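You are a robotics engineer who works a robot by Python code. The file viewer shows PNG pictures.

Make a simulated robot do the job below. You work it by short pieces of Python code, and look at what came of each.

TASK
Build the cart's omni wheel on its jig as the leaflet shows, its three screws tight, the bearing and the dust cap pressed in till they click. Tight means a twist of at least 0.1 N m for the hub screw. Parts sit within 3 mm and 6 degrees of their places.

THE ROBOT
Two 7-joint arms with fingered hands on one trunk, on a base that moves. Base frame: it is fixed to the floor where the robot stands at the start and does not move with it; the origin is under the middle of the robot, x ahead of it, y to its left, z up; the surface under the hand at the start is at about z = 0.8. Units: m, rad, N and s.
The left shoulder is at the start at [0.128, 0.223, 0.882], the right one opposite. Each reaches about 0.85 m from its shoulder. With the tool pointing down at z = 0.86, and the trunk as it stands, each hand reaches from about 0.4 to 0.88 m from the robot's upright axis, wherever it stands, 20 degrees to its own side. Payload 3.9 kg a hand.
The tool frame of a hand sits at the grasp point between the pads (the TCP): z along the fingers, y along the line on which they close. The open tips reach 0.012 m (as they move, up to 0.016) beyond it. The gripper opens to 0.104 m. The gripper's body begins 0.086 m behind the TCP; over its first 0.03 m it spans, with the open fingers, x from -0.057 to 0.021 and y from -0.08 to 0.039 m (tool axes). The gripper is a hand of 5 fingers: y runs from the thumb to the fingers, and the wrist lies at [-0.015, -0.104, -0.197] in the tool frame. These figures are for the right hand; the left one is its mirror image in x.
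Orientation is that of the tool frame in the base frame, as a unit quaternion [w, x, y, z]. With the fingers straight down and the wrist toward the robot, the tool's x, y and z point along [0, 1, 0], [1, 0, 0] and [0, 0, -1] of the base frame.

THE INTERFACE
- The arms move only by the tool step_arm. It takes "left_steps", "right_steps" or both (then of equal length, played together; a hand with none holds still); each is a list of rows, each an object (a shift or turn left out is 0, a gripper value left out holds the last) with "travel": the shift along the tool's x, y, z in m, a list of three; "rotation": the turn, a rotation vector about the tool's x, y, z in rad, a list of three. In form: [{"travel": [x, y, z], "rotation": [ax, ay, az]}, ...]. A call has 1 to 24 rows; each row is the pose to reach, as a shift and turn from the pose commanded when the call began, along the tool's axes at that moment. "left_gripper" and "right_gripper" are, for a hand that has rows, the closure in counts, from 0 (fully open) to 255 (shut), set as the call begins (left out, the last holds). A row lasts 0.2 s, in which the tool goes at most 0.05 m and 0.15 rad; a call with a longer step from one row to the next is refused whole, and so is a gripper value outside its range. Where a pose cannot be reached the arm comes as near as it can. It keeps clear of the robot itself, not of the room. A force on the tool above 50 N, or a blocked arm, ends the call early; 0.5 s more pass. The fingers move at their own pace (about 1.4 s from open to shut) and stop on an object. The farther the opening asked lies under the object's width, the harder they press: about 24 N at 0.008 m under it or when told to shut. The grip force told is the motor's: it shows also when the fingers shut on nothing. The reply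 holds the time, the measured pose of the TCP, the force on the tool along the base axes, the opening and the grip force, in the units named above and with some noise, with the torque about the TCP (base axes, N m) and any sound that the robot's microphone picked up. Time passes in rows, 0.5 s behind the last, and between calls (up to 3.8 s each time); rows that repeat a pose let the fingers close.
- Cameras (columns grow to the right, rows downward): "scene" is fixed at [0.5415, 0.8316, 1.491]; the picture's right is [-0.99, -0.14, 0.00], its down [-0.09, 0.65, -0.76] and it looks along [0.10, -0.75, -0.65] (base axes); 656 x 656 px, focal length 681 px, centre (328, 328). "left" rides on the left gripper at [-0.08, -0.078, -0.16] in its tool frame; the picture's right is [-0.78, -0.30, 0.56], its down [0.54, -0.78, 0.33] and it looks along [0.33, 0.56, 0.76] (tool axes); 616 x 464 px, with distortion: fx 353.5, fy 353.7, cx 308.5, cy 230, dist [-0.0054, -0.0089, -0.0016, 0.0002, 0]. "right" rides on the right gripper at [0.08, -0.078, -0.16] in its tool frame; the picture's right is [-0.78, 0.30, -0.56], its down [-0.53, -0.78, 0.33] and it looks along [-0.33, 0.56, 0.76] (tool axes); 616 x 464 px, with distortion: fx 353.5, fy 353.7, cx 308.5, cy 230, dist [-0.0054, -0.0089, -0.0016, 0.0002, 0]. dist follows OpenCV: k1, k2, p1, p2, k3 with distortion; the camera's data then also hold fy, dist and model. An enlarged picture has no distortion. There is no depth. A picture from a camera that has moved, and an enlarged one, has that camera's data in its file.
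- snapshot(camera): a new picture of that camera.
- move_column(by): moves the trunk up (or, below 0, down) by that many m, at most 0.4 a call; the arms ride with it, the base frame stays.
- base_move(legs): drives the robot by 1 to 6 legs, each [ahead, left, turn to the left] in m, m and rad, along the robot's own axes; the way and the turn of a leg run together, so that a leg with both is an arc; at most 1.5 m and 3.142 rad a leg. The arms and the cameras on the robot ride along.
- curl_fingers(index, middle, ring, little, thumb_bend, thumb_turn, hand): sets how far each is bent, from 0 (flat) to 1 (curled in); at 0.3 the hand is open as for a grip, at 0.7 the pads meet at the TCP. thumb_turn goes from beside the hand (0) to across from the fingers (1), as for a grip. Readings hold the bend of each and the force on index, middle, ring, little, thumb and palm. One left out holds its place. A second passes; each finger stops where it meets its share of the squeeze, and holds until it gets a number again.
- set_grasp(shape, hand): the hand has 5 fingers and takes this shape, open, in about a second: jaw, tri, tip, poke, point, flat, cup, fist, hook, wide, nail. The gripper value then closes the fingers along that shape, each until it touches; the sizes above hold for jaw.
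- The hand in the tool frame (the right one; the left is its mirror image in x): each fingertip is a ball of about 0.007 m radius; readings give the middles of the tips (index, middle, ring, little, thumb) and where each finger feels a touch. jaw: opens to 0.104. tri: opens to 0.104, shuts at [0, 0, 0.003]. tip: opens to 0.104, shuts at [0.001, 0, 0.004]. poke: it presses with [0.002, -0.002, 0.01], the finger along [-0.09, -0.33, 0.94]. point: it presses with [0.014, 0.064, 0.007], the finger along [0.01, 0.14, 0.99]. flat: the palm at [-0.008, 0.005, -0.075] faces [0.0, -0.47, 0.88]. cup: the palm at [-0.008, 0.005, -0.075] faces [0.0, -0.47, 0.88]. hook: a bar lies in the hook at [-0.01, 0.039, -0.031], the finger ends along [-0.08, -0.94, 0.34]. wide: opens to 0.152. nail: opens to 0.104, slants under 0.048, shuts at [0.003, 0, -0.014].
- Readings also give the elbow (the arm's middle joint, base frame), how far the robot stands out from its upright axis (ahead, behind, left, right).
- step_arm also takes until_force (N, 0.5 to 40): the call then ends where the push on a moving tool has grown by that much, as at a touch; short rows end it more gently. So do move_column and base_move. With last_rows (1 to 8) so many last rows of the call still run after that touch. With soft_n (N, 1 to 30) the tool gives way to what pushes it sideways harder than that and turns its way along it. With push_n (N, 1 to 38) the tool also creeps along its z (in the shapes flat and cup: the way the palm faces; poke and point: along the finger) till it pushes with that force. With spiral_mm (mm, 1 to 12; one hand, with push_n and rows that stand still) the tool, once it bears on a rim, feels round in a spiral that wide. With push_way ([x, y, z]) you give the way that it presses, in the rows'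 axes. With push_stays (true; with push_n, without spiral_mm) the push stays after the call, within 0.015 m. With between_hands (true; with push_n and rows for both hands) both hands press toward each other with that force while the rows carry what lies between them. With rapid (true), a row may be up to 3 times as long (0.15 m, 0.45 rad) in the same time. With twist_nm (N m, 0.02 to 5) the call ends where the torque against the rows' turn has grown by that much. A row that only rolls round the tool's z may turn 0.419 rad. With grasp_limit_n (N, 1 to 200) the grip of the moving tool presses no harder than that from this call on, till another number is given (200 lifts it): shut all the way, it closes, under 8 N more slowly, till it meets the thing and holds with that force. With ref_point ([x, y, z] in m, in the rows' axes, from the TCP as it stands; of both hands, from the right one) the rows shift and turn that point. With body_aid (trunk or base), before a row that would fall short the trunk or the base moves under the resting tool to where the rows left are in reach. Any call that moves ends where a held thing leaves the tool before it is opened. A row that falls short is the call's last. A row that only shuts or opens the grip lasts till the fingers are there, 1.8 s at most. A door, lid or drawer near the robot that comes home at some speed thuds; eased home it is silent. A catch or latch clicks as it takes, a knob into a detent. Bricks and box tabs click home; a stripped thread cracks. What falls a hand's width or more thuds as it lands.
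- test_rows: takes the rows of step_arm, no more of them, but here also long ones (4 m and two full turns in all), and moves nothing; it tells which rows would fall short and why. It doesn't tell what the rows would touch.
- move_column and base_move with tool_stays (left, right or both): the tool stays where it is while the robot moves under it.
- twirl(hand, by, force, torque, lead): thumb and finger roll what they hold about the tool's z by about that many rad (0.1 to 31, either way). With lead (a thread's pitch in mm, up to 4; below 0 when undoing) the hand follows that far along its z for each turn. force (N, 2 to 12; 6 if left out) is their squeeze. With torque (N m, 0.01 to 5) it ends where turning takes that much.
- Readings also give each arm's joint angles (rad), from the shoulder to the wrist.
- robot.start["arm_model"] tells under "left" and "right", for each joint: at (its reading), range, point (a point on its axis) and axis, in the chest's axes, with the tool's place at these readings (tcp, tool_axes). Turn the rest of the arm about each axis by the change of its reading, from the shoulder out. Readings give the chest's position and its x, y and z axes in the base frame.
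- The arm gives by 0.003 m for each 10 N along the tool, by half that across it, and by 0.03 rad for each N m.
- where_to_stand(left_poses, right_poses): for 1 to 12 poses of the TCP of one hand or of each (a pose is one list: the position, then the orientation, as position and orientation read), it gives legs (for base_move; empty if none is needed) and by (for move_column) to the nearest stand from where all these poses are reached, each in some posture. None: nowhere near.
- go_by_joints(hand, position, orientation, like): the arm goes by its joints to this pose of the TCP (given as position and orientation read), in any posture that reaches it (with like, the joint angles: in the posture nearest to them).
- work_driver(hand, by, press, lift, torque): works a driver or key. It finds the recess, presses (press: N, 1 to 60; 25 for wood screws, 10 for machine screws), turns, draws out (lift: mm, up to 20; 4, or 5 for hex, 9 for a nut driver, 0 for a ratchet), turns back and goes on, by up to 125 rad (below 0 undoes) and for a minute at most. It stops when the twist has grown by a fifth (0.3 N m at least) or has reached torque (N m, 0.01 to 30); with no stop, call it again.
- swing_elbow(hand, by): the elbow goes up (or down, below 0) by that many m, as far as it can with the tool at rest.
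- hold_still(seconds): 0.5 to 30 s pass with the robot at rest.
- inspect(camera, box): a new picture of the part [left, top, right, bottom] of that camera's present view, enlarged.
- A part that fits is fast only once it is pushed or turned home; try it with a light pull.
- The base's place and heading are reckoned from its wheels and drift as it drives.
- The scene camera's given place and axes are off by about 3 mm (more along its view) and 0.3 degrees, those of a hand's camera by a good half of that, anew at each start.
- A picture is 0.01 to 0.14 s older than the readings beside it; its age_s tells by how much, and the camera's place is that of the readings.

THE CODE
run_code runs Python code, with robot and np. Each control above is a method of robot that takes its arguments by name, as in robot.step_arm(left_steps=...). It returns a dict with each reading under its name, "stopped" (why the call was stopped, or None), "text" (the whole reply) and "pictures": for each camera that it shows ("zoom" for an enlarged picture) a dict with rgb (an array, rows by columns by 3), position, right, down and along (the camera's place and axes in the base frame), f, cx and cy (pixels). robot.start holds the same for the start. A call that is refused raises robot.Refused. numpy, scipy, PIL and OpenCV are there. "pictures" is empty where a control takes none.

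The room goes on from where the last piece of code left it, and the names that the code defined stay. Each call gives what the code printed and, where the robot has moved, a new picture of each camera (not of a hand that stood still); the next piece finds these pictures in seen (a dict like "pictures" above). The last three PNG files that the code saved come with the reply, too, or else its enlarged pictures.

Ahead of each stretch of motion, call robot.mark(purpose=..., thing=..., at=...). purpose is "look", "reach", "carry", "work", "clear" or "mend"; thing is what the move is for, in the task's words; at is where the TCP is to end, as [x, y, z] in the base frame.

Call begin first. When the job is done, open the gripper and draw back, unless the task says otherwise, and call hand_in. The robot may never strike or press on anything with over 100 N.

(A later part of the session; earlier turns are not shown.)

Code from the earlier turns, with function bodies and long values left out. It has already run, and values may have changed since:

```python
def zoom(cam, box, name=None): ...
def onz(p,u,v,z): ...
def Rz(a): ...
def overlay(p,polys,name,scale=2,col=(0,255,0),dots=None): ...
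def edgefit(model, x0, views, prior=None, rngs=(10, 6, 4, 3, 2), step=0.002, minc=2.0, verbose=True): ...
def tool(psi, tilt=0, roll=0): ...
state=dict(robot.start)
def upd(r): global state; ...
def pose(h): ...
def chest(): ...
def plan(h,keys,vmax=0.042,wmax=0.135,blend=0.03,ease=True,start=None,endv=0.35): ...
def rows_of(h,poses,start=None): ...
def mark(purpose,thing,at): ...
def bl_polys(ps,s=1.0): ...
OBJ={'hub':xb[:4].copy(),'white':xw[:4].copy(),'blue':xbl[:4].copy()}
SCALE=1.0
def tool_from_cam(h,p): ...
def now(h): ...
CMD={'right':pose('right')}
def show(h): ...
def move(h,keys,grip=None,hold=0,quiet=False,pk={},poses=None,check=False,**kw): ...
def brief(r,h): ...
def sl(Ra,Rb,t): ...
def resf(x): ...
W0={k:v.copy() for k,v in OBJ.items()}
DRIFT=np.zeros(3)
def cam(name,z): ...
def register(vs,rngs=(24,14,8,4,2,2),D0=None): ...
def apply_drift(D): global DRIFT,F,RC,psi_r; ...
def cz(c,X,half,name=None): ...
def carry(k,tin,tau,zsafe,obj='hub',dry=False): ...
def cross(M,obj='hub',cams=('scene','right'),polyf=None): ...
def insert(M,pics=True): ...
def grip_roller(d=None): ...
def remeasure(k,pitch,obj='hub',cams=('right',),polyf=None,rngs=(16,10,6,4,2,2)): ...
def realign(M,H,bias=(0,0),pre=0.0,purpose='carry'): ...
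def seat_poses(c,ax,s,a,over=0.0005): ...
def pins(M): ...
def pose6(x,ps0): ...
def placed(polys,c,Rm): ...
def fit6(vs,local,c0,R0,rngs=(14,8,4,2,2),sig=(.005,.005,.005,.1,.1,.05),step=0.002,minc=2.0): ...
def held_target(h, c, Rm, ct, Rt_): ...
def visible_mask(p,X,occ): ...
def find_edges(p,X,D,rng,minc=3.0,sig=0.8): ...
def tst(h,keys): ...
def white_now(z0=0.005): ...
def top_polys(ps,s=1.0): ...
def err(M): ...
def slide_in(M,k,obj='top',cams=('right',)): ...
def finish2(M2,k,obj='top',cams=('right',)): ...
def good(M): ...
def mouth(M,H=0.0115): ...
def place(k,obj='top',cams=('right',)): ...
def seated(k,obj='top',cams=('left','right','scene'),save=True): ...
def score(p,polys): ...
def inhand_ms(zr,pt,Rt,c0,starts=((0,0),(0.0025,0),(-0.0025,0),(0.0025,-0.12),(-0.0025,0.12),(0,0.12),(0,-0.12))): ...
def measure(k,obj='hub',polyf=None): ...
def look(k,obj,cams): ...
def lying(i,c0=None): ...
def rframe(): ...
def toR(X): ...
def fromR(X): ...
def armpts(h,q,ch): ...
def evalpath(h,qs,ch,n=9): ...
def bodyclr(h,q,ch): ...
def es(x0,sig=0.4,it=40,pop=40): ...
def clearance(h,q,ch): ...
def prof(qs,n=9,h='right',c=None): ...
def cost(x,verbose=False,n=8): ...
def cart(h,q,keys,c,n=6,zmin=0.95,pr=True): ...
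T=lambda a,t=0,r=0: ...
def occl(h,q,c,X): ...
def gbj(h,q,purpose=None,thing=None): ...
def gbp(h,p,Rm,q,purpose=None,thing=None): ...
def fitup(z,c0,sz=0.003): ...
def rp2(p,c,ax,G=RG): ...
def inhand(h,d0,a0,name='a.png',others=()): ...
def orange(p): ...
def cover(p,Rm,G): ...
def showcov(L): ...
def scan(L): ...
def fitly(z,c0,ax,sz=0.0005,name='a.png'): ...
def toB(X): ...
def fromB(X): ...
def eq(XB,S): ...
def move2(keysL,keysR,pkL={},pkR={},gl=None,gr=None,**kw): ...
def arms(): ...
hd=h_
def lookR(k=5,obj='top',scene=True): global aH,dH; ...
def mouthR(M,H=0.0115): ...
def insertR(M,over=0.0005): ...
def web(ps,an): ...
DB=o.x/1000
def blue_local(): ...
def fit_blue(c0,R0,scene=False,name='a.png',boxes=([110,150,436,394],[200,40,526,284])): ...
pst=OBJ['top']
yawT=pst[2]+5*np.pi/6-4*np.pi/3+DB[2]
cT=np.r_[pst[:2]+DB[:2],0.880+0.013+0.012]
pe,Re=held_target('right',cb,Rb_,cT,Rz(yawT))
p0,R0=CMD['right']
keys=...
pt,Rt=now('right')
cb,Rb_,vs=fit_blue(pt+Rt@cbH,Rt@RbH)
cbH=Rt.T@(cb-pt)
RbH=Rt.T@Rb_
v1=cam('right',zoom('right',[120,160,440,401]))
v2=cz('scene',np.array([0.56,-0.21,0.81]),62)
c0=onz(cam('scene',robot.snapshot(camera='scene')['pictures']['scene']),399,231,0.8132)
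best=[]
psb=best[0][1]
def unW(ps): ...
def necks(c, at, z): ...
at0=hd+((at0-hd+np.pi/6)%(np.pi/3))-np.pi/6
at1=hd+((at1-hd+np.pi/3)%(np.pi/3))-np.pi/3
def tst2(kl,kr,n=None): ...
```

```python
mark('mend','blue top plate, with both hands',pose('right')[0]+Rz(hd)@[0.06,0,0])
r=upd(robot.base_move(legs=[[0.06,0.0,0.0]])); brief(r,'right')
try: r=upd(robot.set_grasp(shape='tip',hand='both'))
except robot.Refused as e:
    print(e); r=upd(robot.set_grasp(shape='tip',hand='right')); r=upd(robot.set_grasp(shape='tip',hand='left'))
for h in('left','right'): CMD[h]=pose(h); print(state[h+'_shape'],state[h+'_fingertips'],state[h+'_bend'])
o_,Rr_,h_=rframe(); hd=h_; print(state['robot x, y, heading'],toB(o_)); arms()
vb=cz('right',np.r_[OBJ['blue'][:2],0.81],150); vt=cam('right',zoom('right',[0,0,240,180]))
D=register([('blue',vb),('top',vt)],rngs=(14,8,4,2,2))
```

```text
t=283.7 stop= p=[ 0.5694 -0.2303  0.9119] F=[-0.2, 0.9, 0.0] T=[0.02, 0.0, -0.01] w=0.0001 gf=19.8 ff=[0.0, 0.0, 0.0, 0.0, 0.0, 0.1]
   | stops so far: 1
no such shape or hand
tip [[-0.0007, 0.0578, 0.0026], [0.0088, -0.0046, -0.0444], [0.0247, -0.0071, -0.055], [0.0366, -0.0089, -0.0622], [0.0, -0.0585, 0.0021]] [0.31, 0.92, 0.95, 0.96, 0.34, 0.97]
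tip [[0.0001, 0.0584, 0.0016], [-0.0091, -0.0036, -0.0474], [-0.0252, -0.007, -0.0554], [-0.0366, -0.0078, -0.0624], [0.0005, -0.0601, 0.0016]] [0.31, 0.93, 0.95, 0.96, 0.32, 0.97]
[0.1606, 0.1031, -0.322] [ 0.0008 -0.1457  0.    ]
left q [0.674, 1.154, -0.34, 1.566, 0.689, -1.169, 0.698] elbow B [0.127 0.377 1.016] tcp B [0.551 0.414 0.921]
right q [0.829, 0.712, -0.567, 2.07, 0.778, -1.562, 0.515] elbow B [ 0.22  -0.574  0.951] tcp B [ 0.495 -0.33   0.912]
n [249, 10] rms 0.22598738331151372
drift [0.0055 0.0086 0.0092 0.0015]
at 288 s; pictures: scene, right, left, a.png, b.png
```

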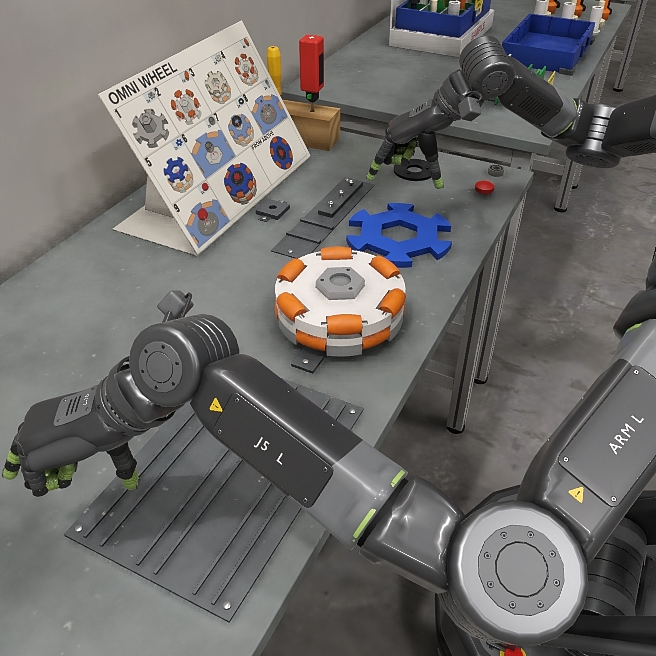

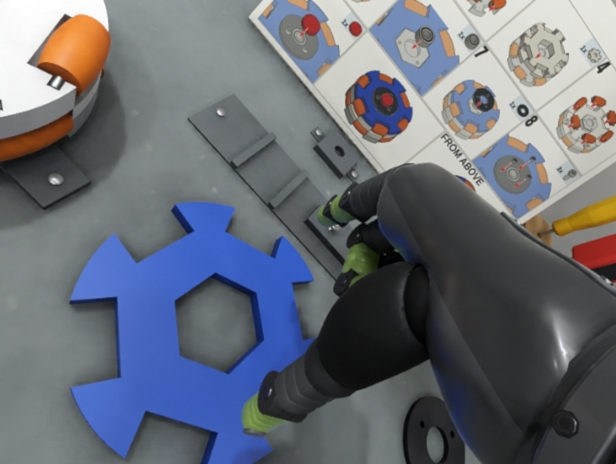

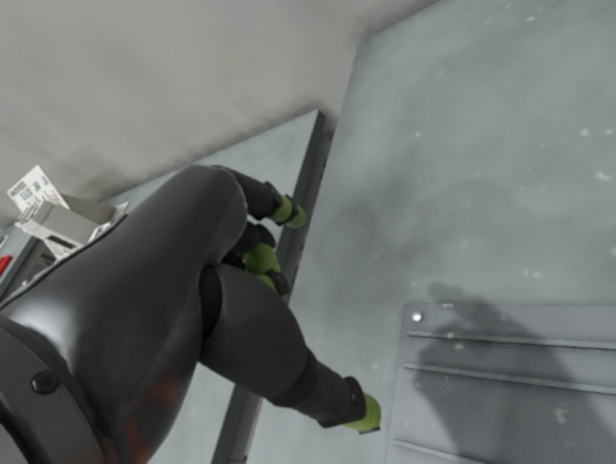

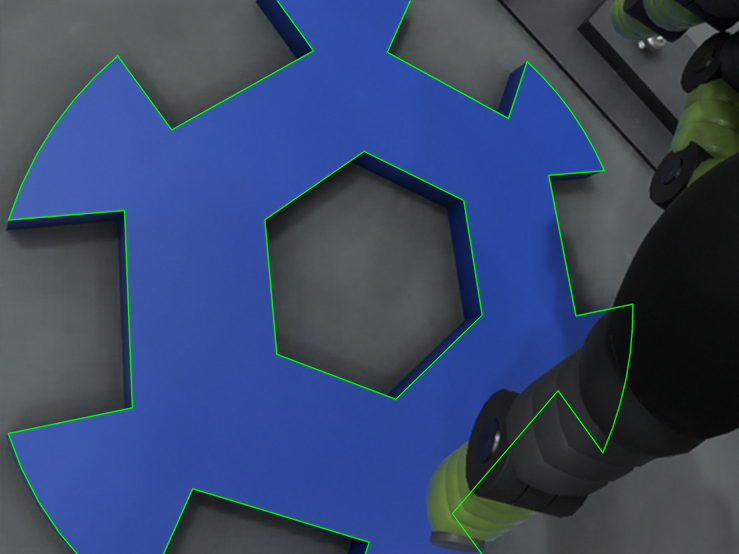

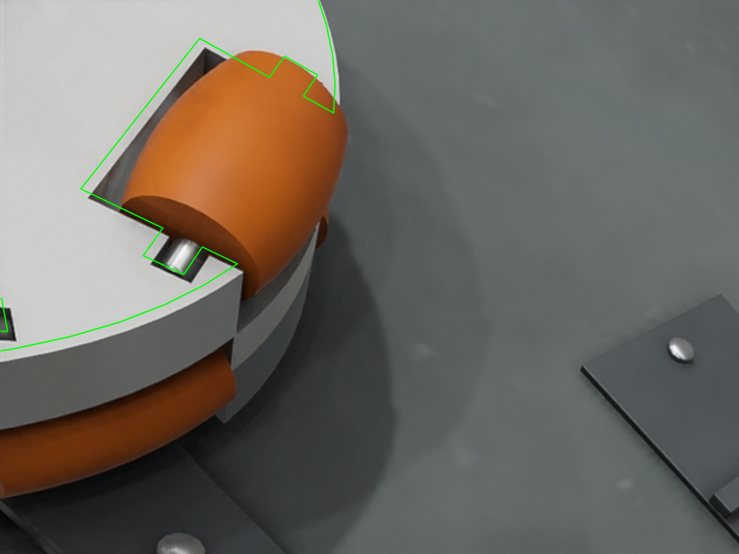

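```python
apply_drift(D); psb=OBJ['blue'].copy()
at0=psb[2]+np.pi/6; at0=hd+((at0-hd+np.pi/6)%(np.pi/3))-np.pi/6
N0=necks(psb[:2],at0,0.8125); gl,Rl=N0['left']; gr,Rr=N0['right']; pl,Rl0=CMD['left']; pr0,Rr0=CMD['right']
kL=[(np.r_[pl[:2]*0.5+gl[:2]*0.5,0.95],sl(Rl0,Rl,0.5)),(np.r_[pl[:2]*0.08+gl[:2]*0.92,0.93],sl(Rl0,Rl,0.93)),(gl+[0,0,0.06],Rl),(gl+[0,0,0.03],Rl)]
kR=[(gr+[0,0,0.075],sl(Rr0,Rr,0.9)),(gr+[0,0,0.05],Rr),(gr+[0,0,0.03],Rr)]
mark('mend','blue top plate, with both hands',kR[-1][0])
r=move2(kL,kR,pkL=dict(vmax=0.044,wmax=0.14,blend=0.02,endv=0.25),pkR=dict(vmax=0.012,wmax=0.07,blend=0.01),gl=136,gr=136); arms()
for h in('left','right'): show(h); print(state[h+'_fingertips'],state[h+'_grip_width'])
def fitb2(ps0,name=('a.png','b.png')):
    out={}
    for h,n,bx in zip(('right','left'),name,(([30,90,356,334],[150,200,476,444]),([290,200,616,444],[200,40,526,284]))):
        vs=[cam(h,zoom(h,b)) for b in bx]
        x=edgefit(lambda x:[(dict(v),bl_polys(x,SCALE)) for v in vs],ps0,vs,prior=lambda x:(x-ps0)/np.array((.003,.003,.01,.001)),rngs=(12,6,3,2),step=0.002); out[h]=x; print(h,(x-ps0)*1000)
        overlay(vs[0],bl_polys(x,SCALE),n,1.1)
    return out
PB=fitb2(psb)
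```

```text
t=293.8 stop= p=[ 0.6361 -0.2605  0.8441] F=[-0.7, 0.1, -0.2] T=[0.01, -0.03, 0.0] w=0.0483 gf=0.1 ff=[0.0, 0.0, 0.0, 0.1, 0.0, 0.1]
   | stops so far: 1
left q [1.143, -0.019, -1.14, 1.367, 1.286, -1.285, -0.545] elbow B [0.322 0.052 0.973] tcp B [ 0.42  -0.315  0.842]
right q [1.045, 0.531, -0.651, 1.215, 1.417, -1.517, -1.012] elbow B [ 0.281 -0.521  0.972] tcp B [ 0.568 -0.337  0.844]
now [ 0.5056 -0.1933  0.8433] off cmd mm [ 0.2 -3.4  0.8] mrad [ 2.  -3.9  4.3]
[[-0.0009, 0.0316, 0.004], [0.009, -0.0041, -0.0466], [0.0247, -0.0071, -0.055], [0.0367, -0.0076, -0.0619], [0.0002, -0.0324, 0.0036]] 0.0477
now [ 0.6366 -0.2601  0.8451] off cmd mm [-1.2 -0.6  2.6] mrad [-0.  -0.7 -4.4]
[[0.0005, 0.0314, 0.0042], [-0.0091, -0.0036, -0.0474], [-0.0252, -0.007, -0.0554], [-0.036, -0.0081, -0.061], [0.0011, -0.0325, 0.0031]] 0.0483
n [250, 165] rms 0.16901458103582112
right [-0.3747  1.7082  1.3692  1.7459]
n [116, 59] rms 0.35479827259404023
left [-0.9697 -0.9362  0.2422  0.4228]
at 294 s; pictures: scene, right, left, a.png, b.png
```

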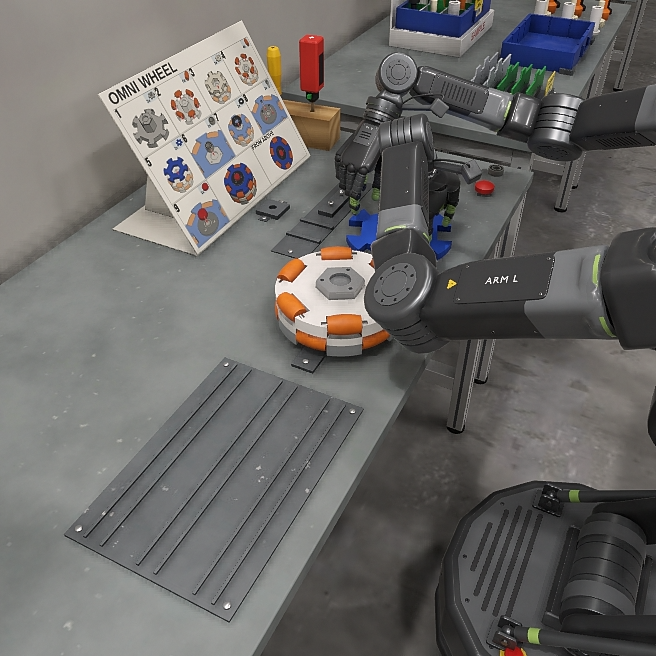

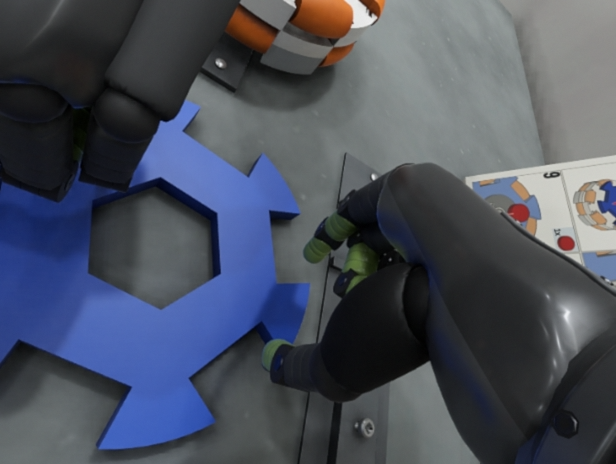

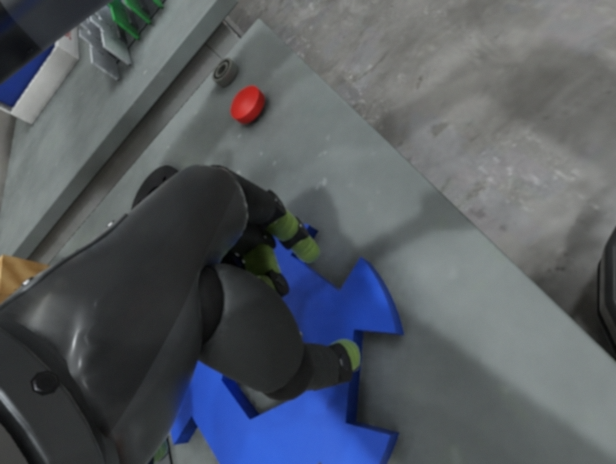

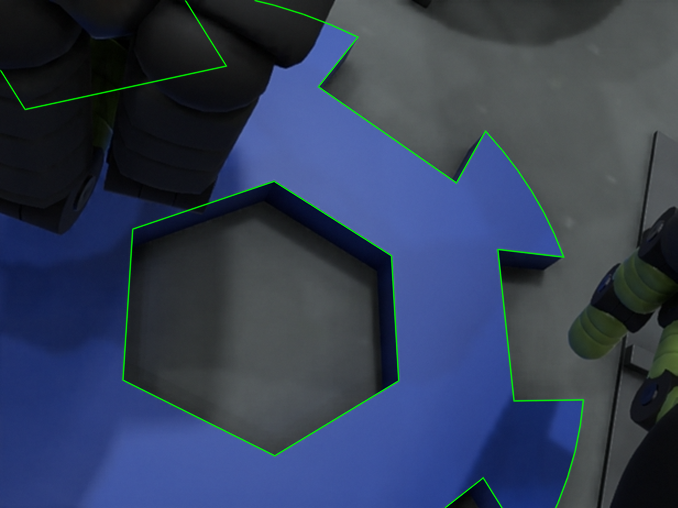

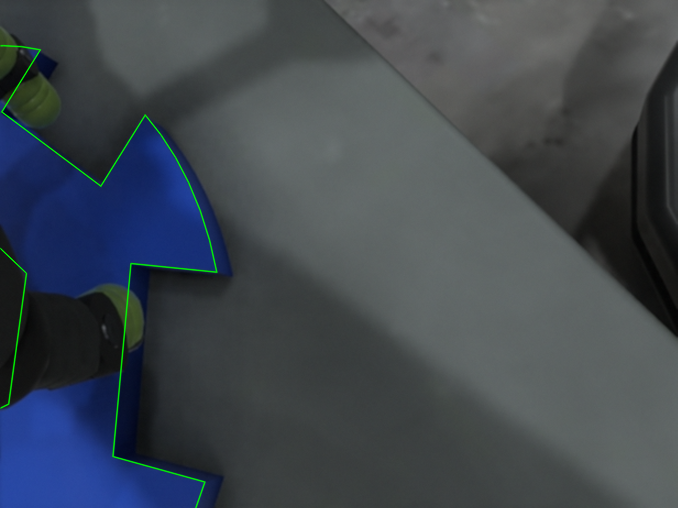

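```python
def step2(PL,PR,gl=None,gr=None,check=False,**kw):
    a=dict(left_steps=rows_of('left',PL,CMD['left']),right_steps=rows_of('right',PR,CMD['right']))
    if check:
        t=robot.test_rows(**a)['text']
        if not t.startswith('every row is in reach'): print(t); raise RuntimeError('reach')
    if gl is not None: a['left_gripper']=gl
    if gr is not None: a['right_gripper']=gr
    r=upd(robot.step_arm(**a,**kw))
    if r['stopped'] or 'push_n' in kw:
        for h in('left','right'): CMD[h]=pose(h)
    else: CMD['left']=PL[-1]; CMD['right']=PR[-1]
    brief(r,'right'); print('   L',state['left_position'],state['left_ft_force'],state['left_grip_width'],state['left_finger forces'],r.get('left_touch')); return r
TG={}
for h in('left','right'):
    x=PB[h]; g,Rm=necks(x[:2],at0+x[2]-psb[2],0.8125)[h]; pt=np.mean([now(h)[0] for _ in range(3)],0); TG[h]=(g+(CMD[h][0]-pt)*[0.6,0.6,0.5],Rm); print(h,(TG[h][0]-CMD[h][0])*1000)
zs=(0.022,0.012,0.006,0.003)
mark('mend','blue top plate, with both hands',TG['right'][0])
r=step2(*[[(TG[h][0]+[0,0,z_],TG[h][1]) for z_ in zs] for h in('left','right')])
assert not r['stopped']
def rel(h):
    z=cam(h,zoom(h,[130,170,456,414] if h=='right' else [200,170,526,414])); ps0=OBJ['blue']
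    x=edgefit(lambda x:[(dict(z),bl_polys(x,SCALE))],ps0,[z],prior=lambda x:(x-ps0)/np.array((.003,.003,.01,.001)),rngs=(12,6,3,2),step=0.002,verbose=False)
    pt,Rt=now(h); g,Rm=necks(x[:2],at0+x[2]-psb[2],x[3])[h]; d=Rt.T@(g-pt); print(h,'neck in tool',(d*1000).round(1)); overlay(z,bl_polys(x,SCALE),'a.png' if h=='right' else 'b.png',1.1); return d
DD={h:rel(h) for h in('left','right')}
```

```text
left [ -1.1072   1.0657 -30.4129]
right [  0.3642   2.1824 -31.2879]
t=294.9 stop= p=[ 0.6356 -0.259   0.8158] F=[0.2, 0.3, 0.2] T=[0.04, -0.01, -0.03] w=0.0483 gf=0.1 ff=[0.1, 0.1, 0.0, 0.0, 0.1, 0.0]
   | stops so far: 1
   L [0.5035, -0.1899, 0.8145] [-0.3, 0.1, 0.6] 0.0477 [0.0, 0.0, 0.0, 0.1, 0.1, 0.0] None
left neck in tool [-1.  -0.4  2.3]
right neck in tool [-0.3  0.6  2.3]
at 295 s; pictures: scene, right, left, b.png, a.png
```

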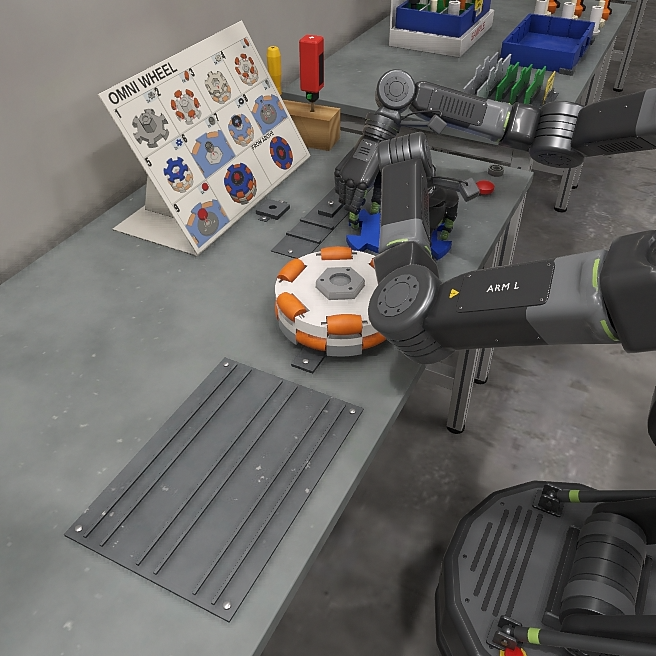

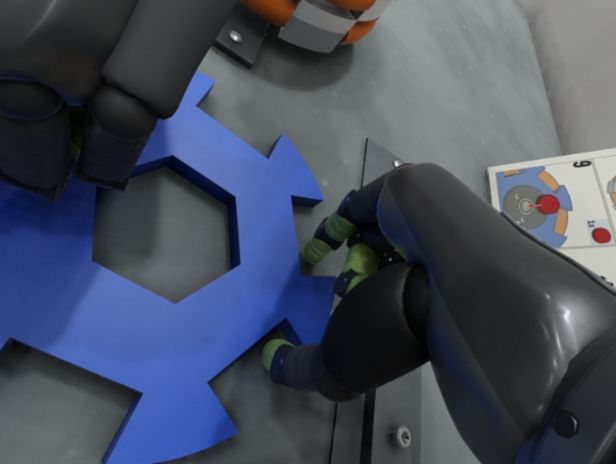

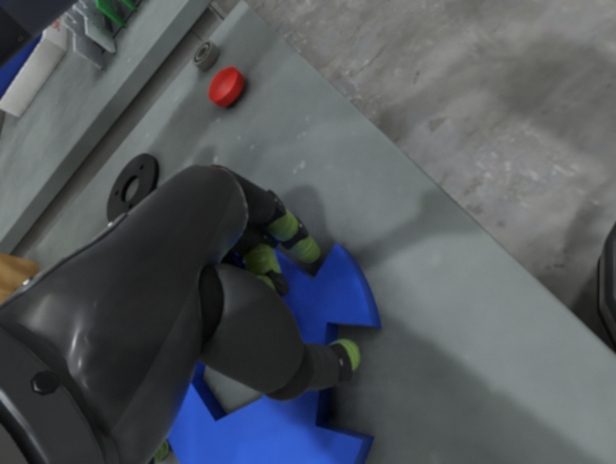

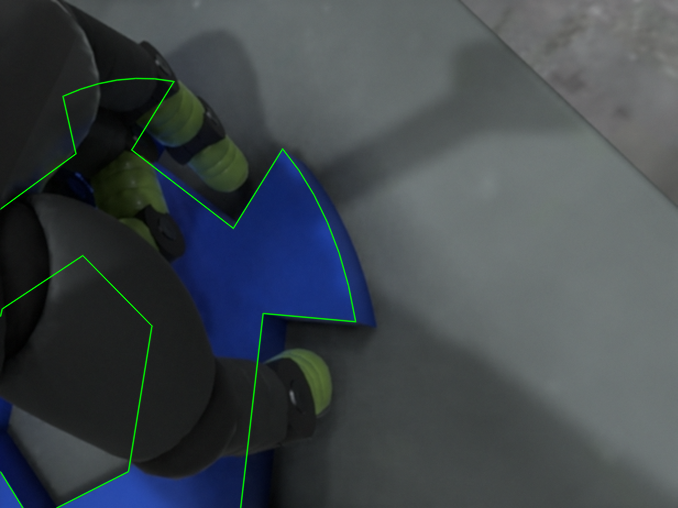

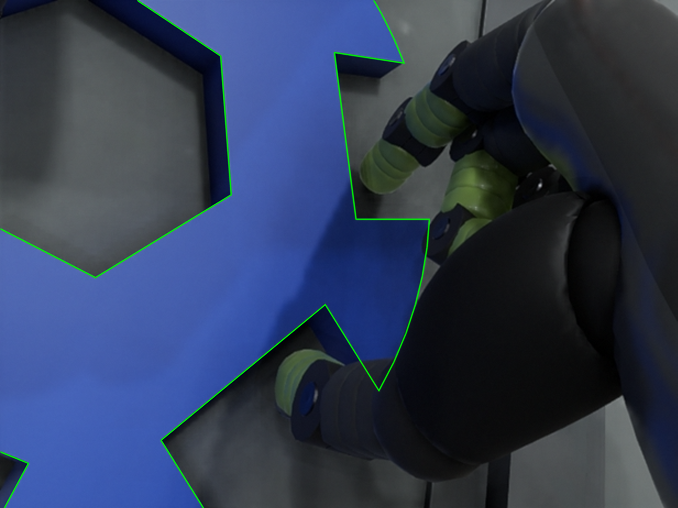

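```python
tt={}
for h in('left','right'):
    ft=np.array(state[h+'_fingertips']); mid=(ft[0]+ft[4])/2; d=(DD[h]-mid)*[0.7,0.7,0]; tt[h]=(CMD[h][0]+CMD[h][1]@d-[0,0,0.0012],CMD[h][1])
mark('mend','blue top plate, with both hands',tt['right'][0]-[0,0,0.002])
r=step2([tt['left']]*4,[tt['right']]*4,push_n=2.5); print(state.get('left_mean force'),state.get('right_mean force'))
for h in('left','right'): show(h)
```

```text
t=296.2 stop= p=[ 0.6379 -0.2579  0.813 ] F=[-0.2, 0.4, 2.4] T=[-0.07, 0.05, -0.03] w=0.0484 gf=0.1 ff=[0.7, 0.0, 0.0, 0.1, 2.0, 0.0]
   | left_touch: [[-0.0029, 0.0327, 0.0117], -, -, -, [-0.0028, -0.0367, 0.0117]]
   | right_mean force: [-0.22, -0.01, 1.49]
   | right_touch: [[0.0031, 0.0341, 0.0121], -, -, -, [0.0037, -0.0361, 0.0118]]
   | stops so far: 1
   L [0.503, -0.1898, 0.8123] [0.1, 0.5, 5.3] 0.0484 [2.5, 0.1, 0.0, 0.0, 2.3, 0.1] [[-0.0029, 0.0327, 0.0117], None, None, None, [-0.0028, -0.0367, 0.0117]]
[0.28, 0.2, 1.69] [-0.22, -0.01, 1.49]
now [ 0.5031 -0.1911  0.8138] off cmd mm [ 0.1 -1.3  1.5] mrad [-1.4 -3.1  2.6]
now [ 0.6386 -0.2578  0.8123] off cmd mm [ 0.7  0.1 -0.7] mrad [-2.5 -0.4  0.4]
at 296 s; pictures: scene, right, left
```

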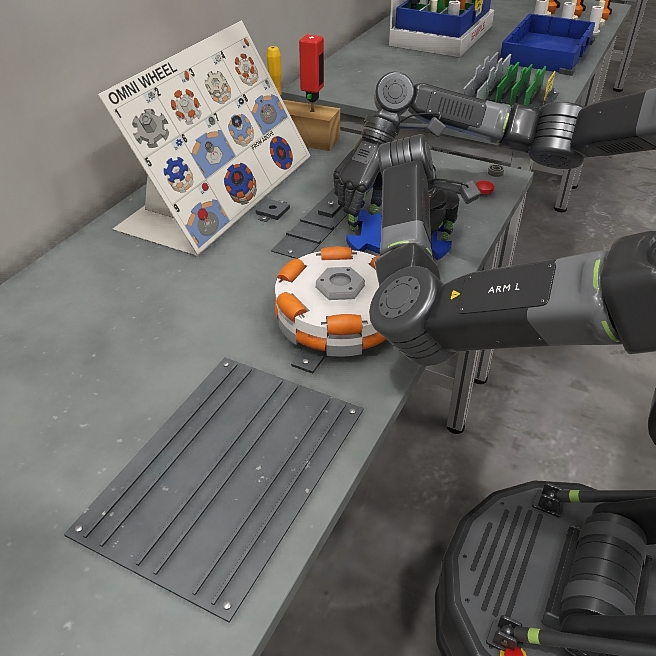

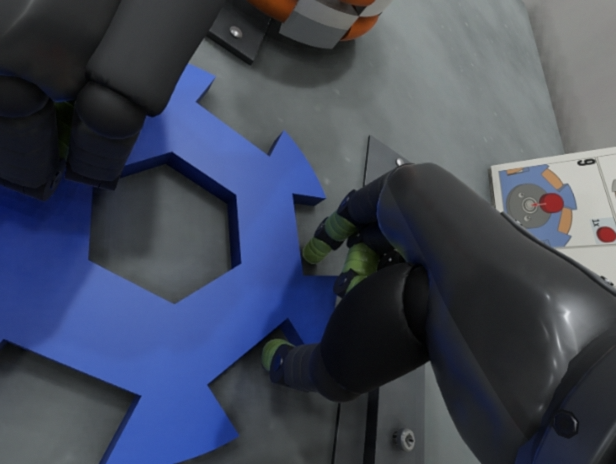

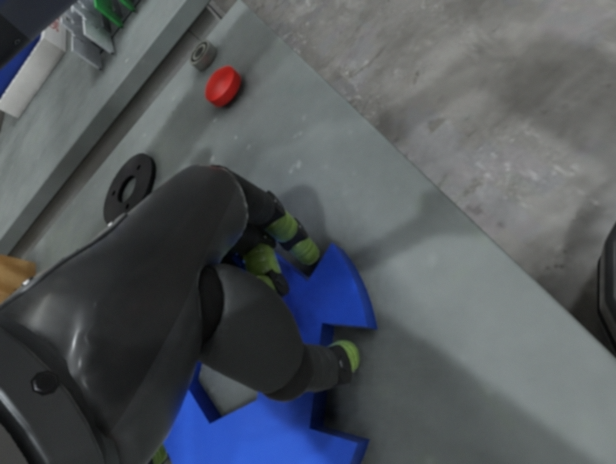

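```python
mark('mend','blue top plate, with both hands',CMD['right'][0])
r=step2([CMD['left']]*7,[CMD['right']]*7,gl=255,gr=255,grasp_limit_n=10); print(state.get('left_mean force'),state.get('right_mean force'))
for h in('left','right'): show(h); print(state[h+'_fingertips'][0],state[h+'_fingertips'][4],state[h+'_finger_force'])
DD={h:rel(h) for h in('left','right')}
```

```text
t=298.3 stop= p=[ 0.6375 -0.2584  0.8131] F=[-1.3, -1.0, 3.2] T=[-0.09, 0.04, 0.02] w=0.0248 gf=10.0 ff=[9.6, 0.1, 0.1, 0.0, 13.0, 0.0]
   | left_touch: [[-0.0023, 0.0156, 0.0059], -, -, -, [-0.0023, -0.0199, 0.0035]]
   | right_mean force: [-0.57, -0.32, 3.8]
   | right_touch: [[-0.0007, 0.0155, 0.0054], -, -, -, [0.0007, -0.02, 0.007]]
   | stops so far: 1
   L [0.503, -0.1918, 0.8126] [0.5, -1.5, 3.2] 0.0284 [11.4, 0.0, 0.1, 0.0, 7.8, 0.0] [[-0.0023, 0.0156, 0.0059], None, None, None, [-0.0023, -0.0199, 0.0035]]
[-0.22, -0.99, 4.01] [-0.57, -0.32, 3.8]
now [ 0.5026 -0.1922  0.8129] off cmd mm [-0.4 -2.4  0.6] mrad [-4.6 -3.5  3.2]
[-0.0003, 0.0181, 0.0033] [-0.0002, -0.0229, 0.0034] 10.3
now [ 0.6381 -0.2583  0.8123] off cmd mm [ 0.2 -0.4 -0.7] mrad [-3.7 -0.   0.8]
[-0.0008, 0.0178, 0.0039] [0.0002, -0.0229, 0.0018] 10.0
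left neck in tool [ 0.2 -2.  -0.6]
right neck in tool [ 0.  -0.3 -1.6]
at 298 s; pictures: scene, right, left, b.png, a.png
```

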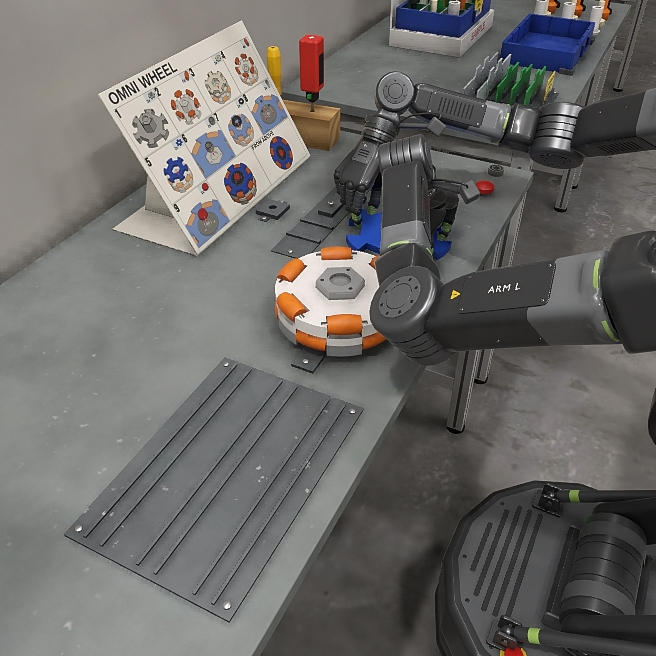

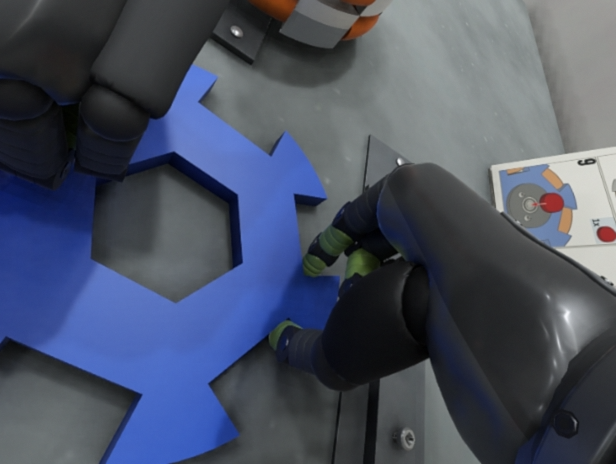

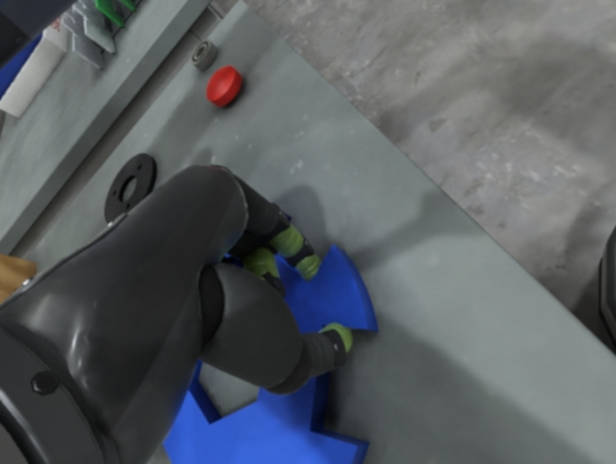

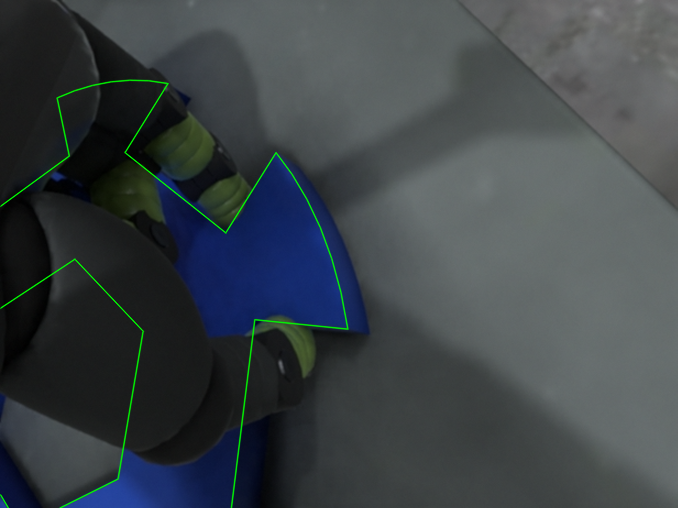

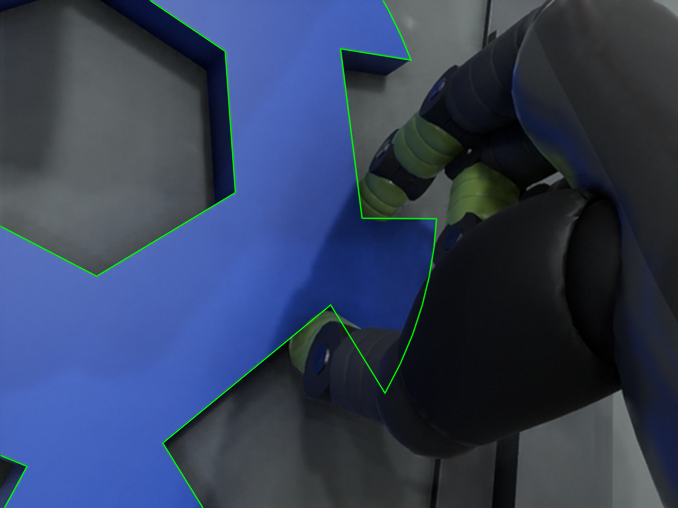

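```python
def rigid(c0,seq):
    # seq: (shift, rotation matrix) of the plate about c0
    return [[(c0+d+Rm@(CMD[h][0]-c0),Rm@CMD[h][1]) for d,Rm in seq] for h in('left','right')]
I3=np.eye(3); c0=np.r_[PB['right'][:2],0.8125]
mark('carry','blue top plate',CMD['right'][0]+[0,0,0.02])
r=step2(*rigid(c0,[(np.array([0,0,z_]),I3) for z_ in(0.002,0.006,0.012,0.018,0.02)])); assert not r['stopped']
def blueR(c0,R0,boxes=([20,110,346,354],[120,220,446,464])):
    vs=[cam('right',zoom('right',b)) for b in boxes]
    c,Rm=fit6(vs,blue_local(),c0,R0,sig=(.003,.003,.003,.05,.05,.05)); overlay(vs[0],placed(blue_local(),c,Rm),'a.png',1.1)
    pt,Rt=tool_from_cam('right',vs[0]) if False else now('right'); u=Rm@np.array([0.0748*np.cos(at0-psb[2]),0.0748*np.sin(at0-psb[2]),0])
    print('plate',c,'normal',Rm[:,2],'right neck z in tool',((Rt.T@(c+u-pt))*1000).round(1),'left neck dz',round((c-u-now('left')[0])[2]*1000,1)); return c,Rm,vs
cb,Rb_,vs=blueR(c0+[0,0,0.02],Rz(psb[2])); pt,Rt=now('right'); cbH=Rt.T@(cb-pt); RbH=Rt.T@Rb_
DD['left']=None; z=cam('left',zoom('left',[200,170,526,414])); overlay(z,placed(blue_local(),cb,Rb_),'b.png',1.1)
```

```text
t=299.9 stop= p=[ 0.6378 -0.2582  0.8304] F=[-0.8, 0.3, -0.8] T=[0.0, -0.01, -0.01] w=0.0242 gf=4.5 ff=[5.1, 0.1, 0.0, 0.1, 5.4, 0.1]
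   | left_touch: [[-0.0032, 0.0147, 0.0037], -, -, -, [-0.003, -0.0188, 0.0035]]
   | right_touch: [[-0.0017, 0.0153, 0.0044], -, -, -, [-0.0023, -0.0172, 0.0036]]
   | stops so far: 1
   L [0.5026, -0.1905, 0.8313] [1.2, -0.2, -1.1] 0.0277 [3.7, 0.0, 0.0, 0.0, 3.6, 0.0] [[-0.0032, 0.0147, 0.0037], None, None, None, [-0.003, -0.0188, 0.0035]]
n [232, 135] rms 0.17357227606745637
plate [ 0.5711 -0.2222  0.8308] normal [0.0022 0.0034 1.    ] right neck z in tool [ 0.2 -0.1 -1.1] left neck dz 1.5
at 300 s; pictures: scene, right, left, a.png, b.png
```

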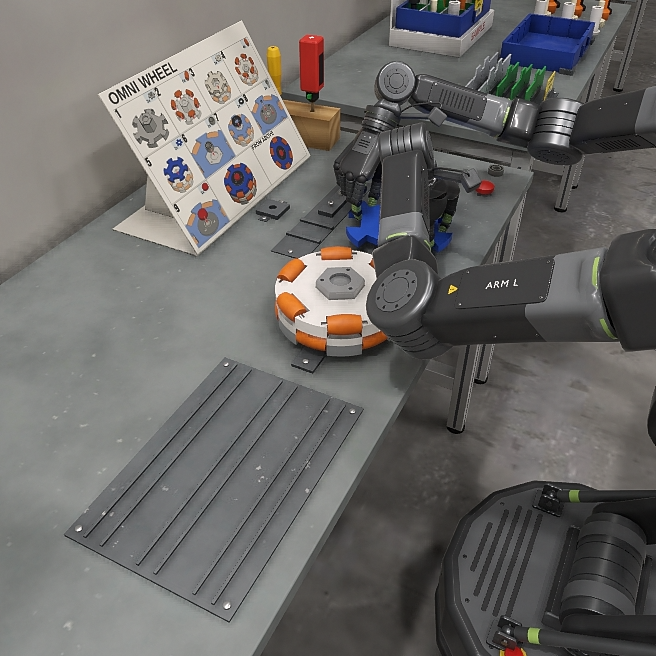

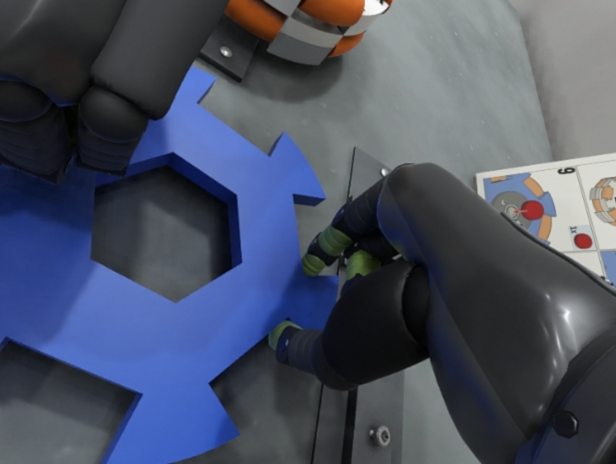

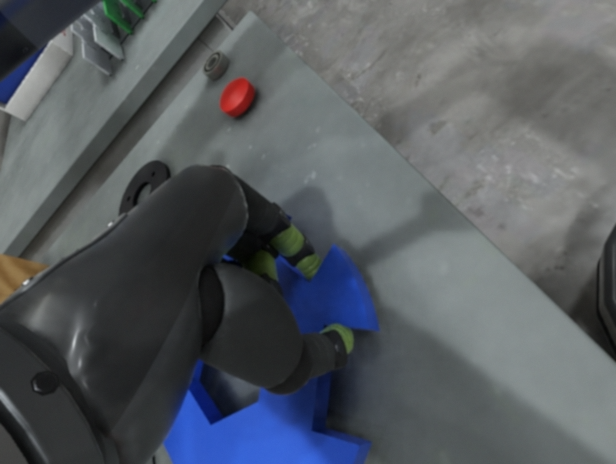

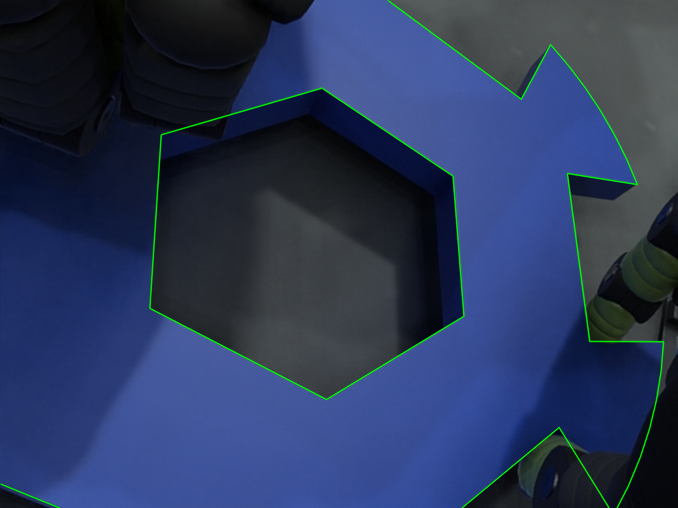

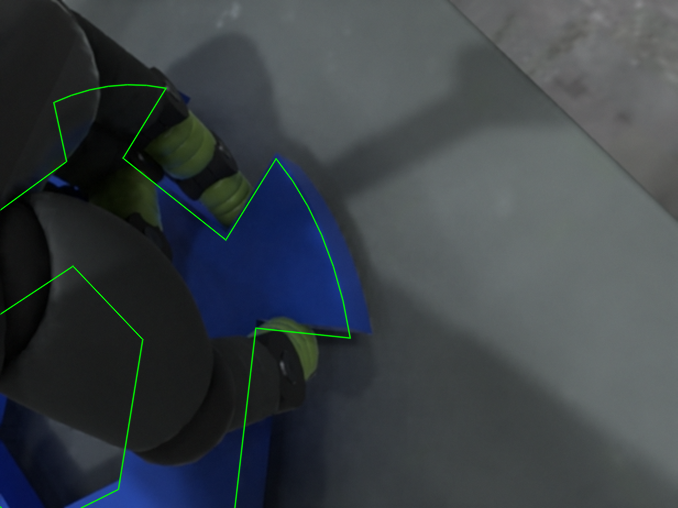

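```python
print(state['left_finger_force'],state['right_finger_force'])
mark('carry','blue top plate',CMD['right'][0])
r=step2([CMD['left']]*3,[CMD['right']]*3,gl=255,gr=255,grasp_limit_n=12); print(state['left_finger_force'],state['right_finger_force'],state.get('left_mean force'),state.get('right_mean force'))
for h in('left','right'): print(state[h+'_fingertips'][0],state[h+'_fingertips'][4])
cb,Rb_,vs=blueR(cb,Rb_)
```

```text
4.6 4.5
t=300.6 stop= p=[ 0.6374 -0.2584  0.8304] F=[-1.1, 1.4, -0.3] T=[0.0, -0.02, -0.02] w=0.0241 gf=5.6 ff=[5.3, 0.1, 0.0, 0.0, 5.8, 0.0]
   | left_touch: [[-0.002, 0.0135, 0.0039], -, -, -, [-0.0018, -0.0187, 0.0023]]
   | right_mean force: [-1.39, 0.89, -0.95]
   | right_touch: [[-0.0023, 0.0145, 0.0046], -, -, -, [-0.0014, -0.0166, 0.0027]]
   | stops so far: 1
   L [0.5024, -0.19, 0.8313] [2.3, -1.0, -1.4] 0.026 [4.8, 0.1, 0.0, 0.0, 4.9, 0.0] [[-0.002, 0.0135, 0.0039], None, None, None, [-0.0018, -0.0187, 0.0023]]
5.3 5.6 [1.2, -0.72, -0.93] [-1.39, 0.89, -0.95]
[0.0003, 0.0181, 0.0045] [-0.0002, -0.0243, 0.0032]
[-0.0008, 0.019, 0.0037] [0.0002, -0.0229, 0.0018]
n [236, 135] rms 0.1922861870108663
plate [ 0.571  -0.2219  0.8307] normal [0.0034 0.0079 1.    ] right neck z in tool [ 0.2  0.1 -1.1] left neck dz 1.2
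at 301 s; pictures: scene, a.png
```

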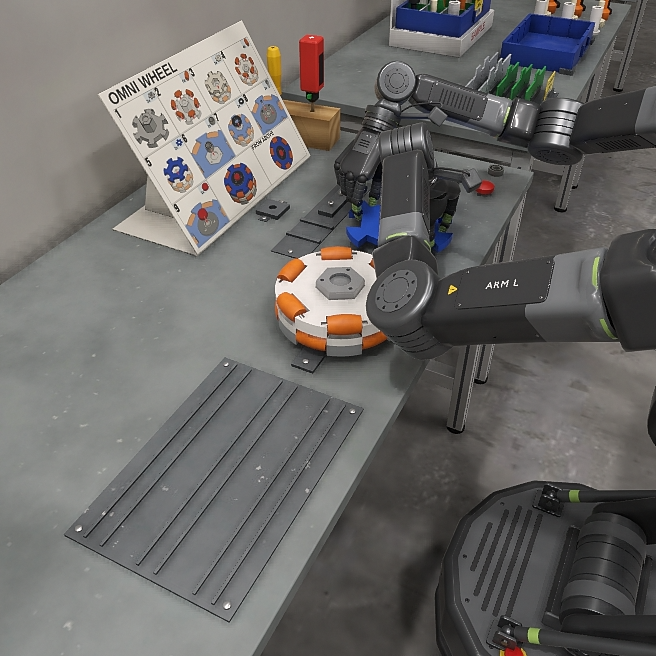

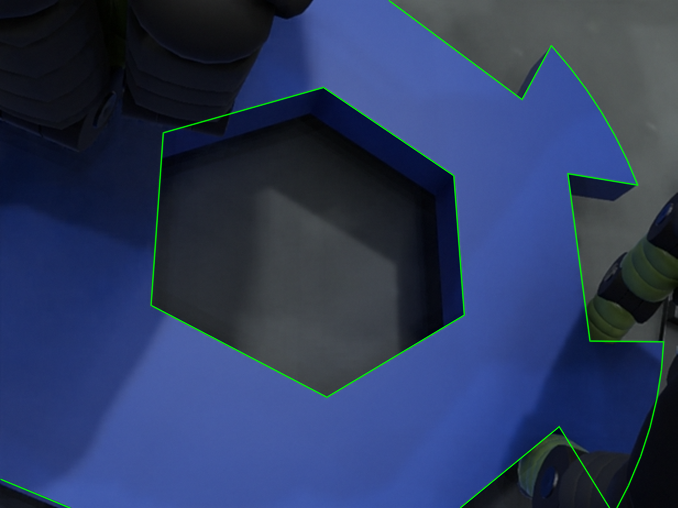

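```python
pst=OBJ['top']; yaw_now=np.arctan2(Rb_[1,0],Rb_[0,0]); dth=((pst[2]+np.pi/6+DB[2]-yaw_now)+np.pi/6)%(np.pi/3)-np.pi/6; print(np.degrees(dth))
cT=np.r_[pst[:2]+DB[:2],0.8995]; dT=cT-cb
def kk(f,z): return (np.r_[dT[:2]*f,z-cb[2]],Rz(dth*f))
CMD['plate']=(np.zeros(3),I3)
seq=plan('plate',[kk(0.03,0.87),kk(0.13,0.904),kk(0.35,0.908),kk(0.92,0.906),kk(1,cT[2])],start=CMD['plate'],vmax=0.021,blend=0.02,endv=0.25)
seq=[(np.array([0,0,0.003]),I3)]+seq; print(len(seq),[(round(np.linalg.norm((cT-cb-d)[:2]),3),round(cb[2]+d[2],3)) for d,_ in seq])
PL,PR=rigid(cb,seq); mark('carry','blue top plate onto the hub',PR[-1][0])
r=step2(PL,PR,check=True,grasp_limit_n=17); print(state['left_finger_force'],state['right_finger_force']); arms()
if not r['stopped']:
    pt,Rt=now('right'); cb,Rb_,vs=blueR(pt+Rt@cbH,Rt@RbH); cbH=Rt.T@(cb-pt); RbH=Rt.T@Rb_
```

```text
-20.3138168350305
18 [(np.float64(0.262), np.float64(0.834)), (np.float64(0.26), np.float64(0.842)), (np.float64(0.255), np.float64(0.861)), (np.float64(0.246), np.float64(0.878)), (np.float64(0.234), np.float64(0.894)), (np.float64(0.219), np.float64(0.903)), (np.float64(0.199), np.float64(0.906)), (np.float64(0.179), np.float64(0.907)), (np.float64(0.159), np.float64(0.908)), (np.float64(0.139), np.float64(0.908)), (np.float64(0.119), np.float64(0.907)), (np.float64(0.099), np.float64(0.907)), (np.float64(0.079), np.float64(0.907)), (np.float64(0.059), np.float64(0.907)), (np.float64(0.039), np.float64(0.906)), (np.float64(0.019), np.float64(0.904)), (np.float64(0.005), np.float64(0.901)), (np.float64(0.0), np.float64(0.9))]
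t=305.4 stop= p=[ 0.6943 -0.027   0.901 ] F=[1.1, 0.3, -1.9] T=[0.02, -0.03, -0.09] w=0.0237 gf=16.9 ff=[16.6, 0.1, 0.0, 0.0, 16.5, 0.0]
   | left_touch: [[0.0001, 0.0149, 0.0038], -, -, -, [-0.0022, -0.0173, 0.0024]]
   | right_touch: [[0.0015, 0.0144, 0.0045], -, -, -, [-0.0003, -0.017, 0.0036]]
   | stops so far: 1
   L [0.5927, 0.0823, 0.8958] [-1.4, 0.8, -1.8] 0.0232 [17.7, 0.0, 0.0, 0.1, 15.8, 0.0] [[0.0001, 0.0149, 0.0038], None, None, None, [-0.0022, -0.0173, 0.0024]]
17.1 16.9
left q [1.096, 0.609, -0.855, 1.698, 1.747, -1.7, -1.084] elbow B [0.276 0.255 0.991] tcp B [ 0.417 -0.027  0.896]
right q [1.129, 0.152, -0.826, 1.422, 0.979, -1.396, -0.147] elbow B [ 0.323 -0.402  0.971] tcp B [ 0.548 -0.097  0.901]
n [226, 135] rms 0.3182627084206081
plate [0.6447 0.0291 0.9003] normal [-0.0189  0.0048  0.9998] right neck z in tool [-0.   0.5 -1.1] left neck dz 1.5
at 305 s; pictures: scene, right, left, a.png
```

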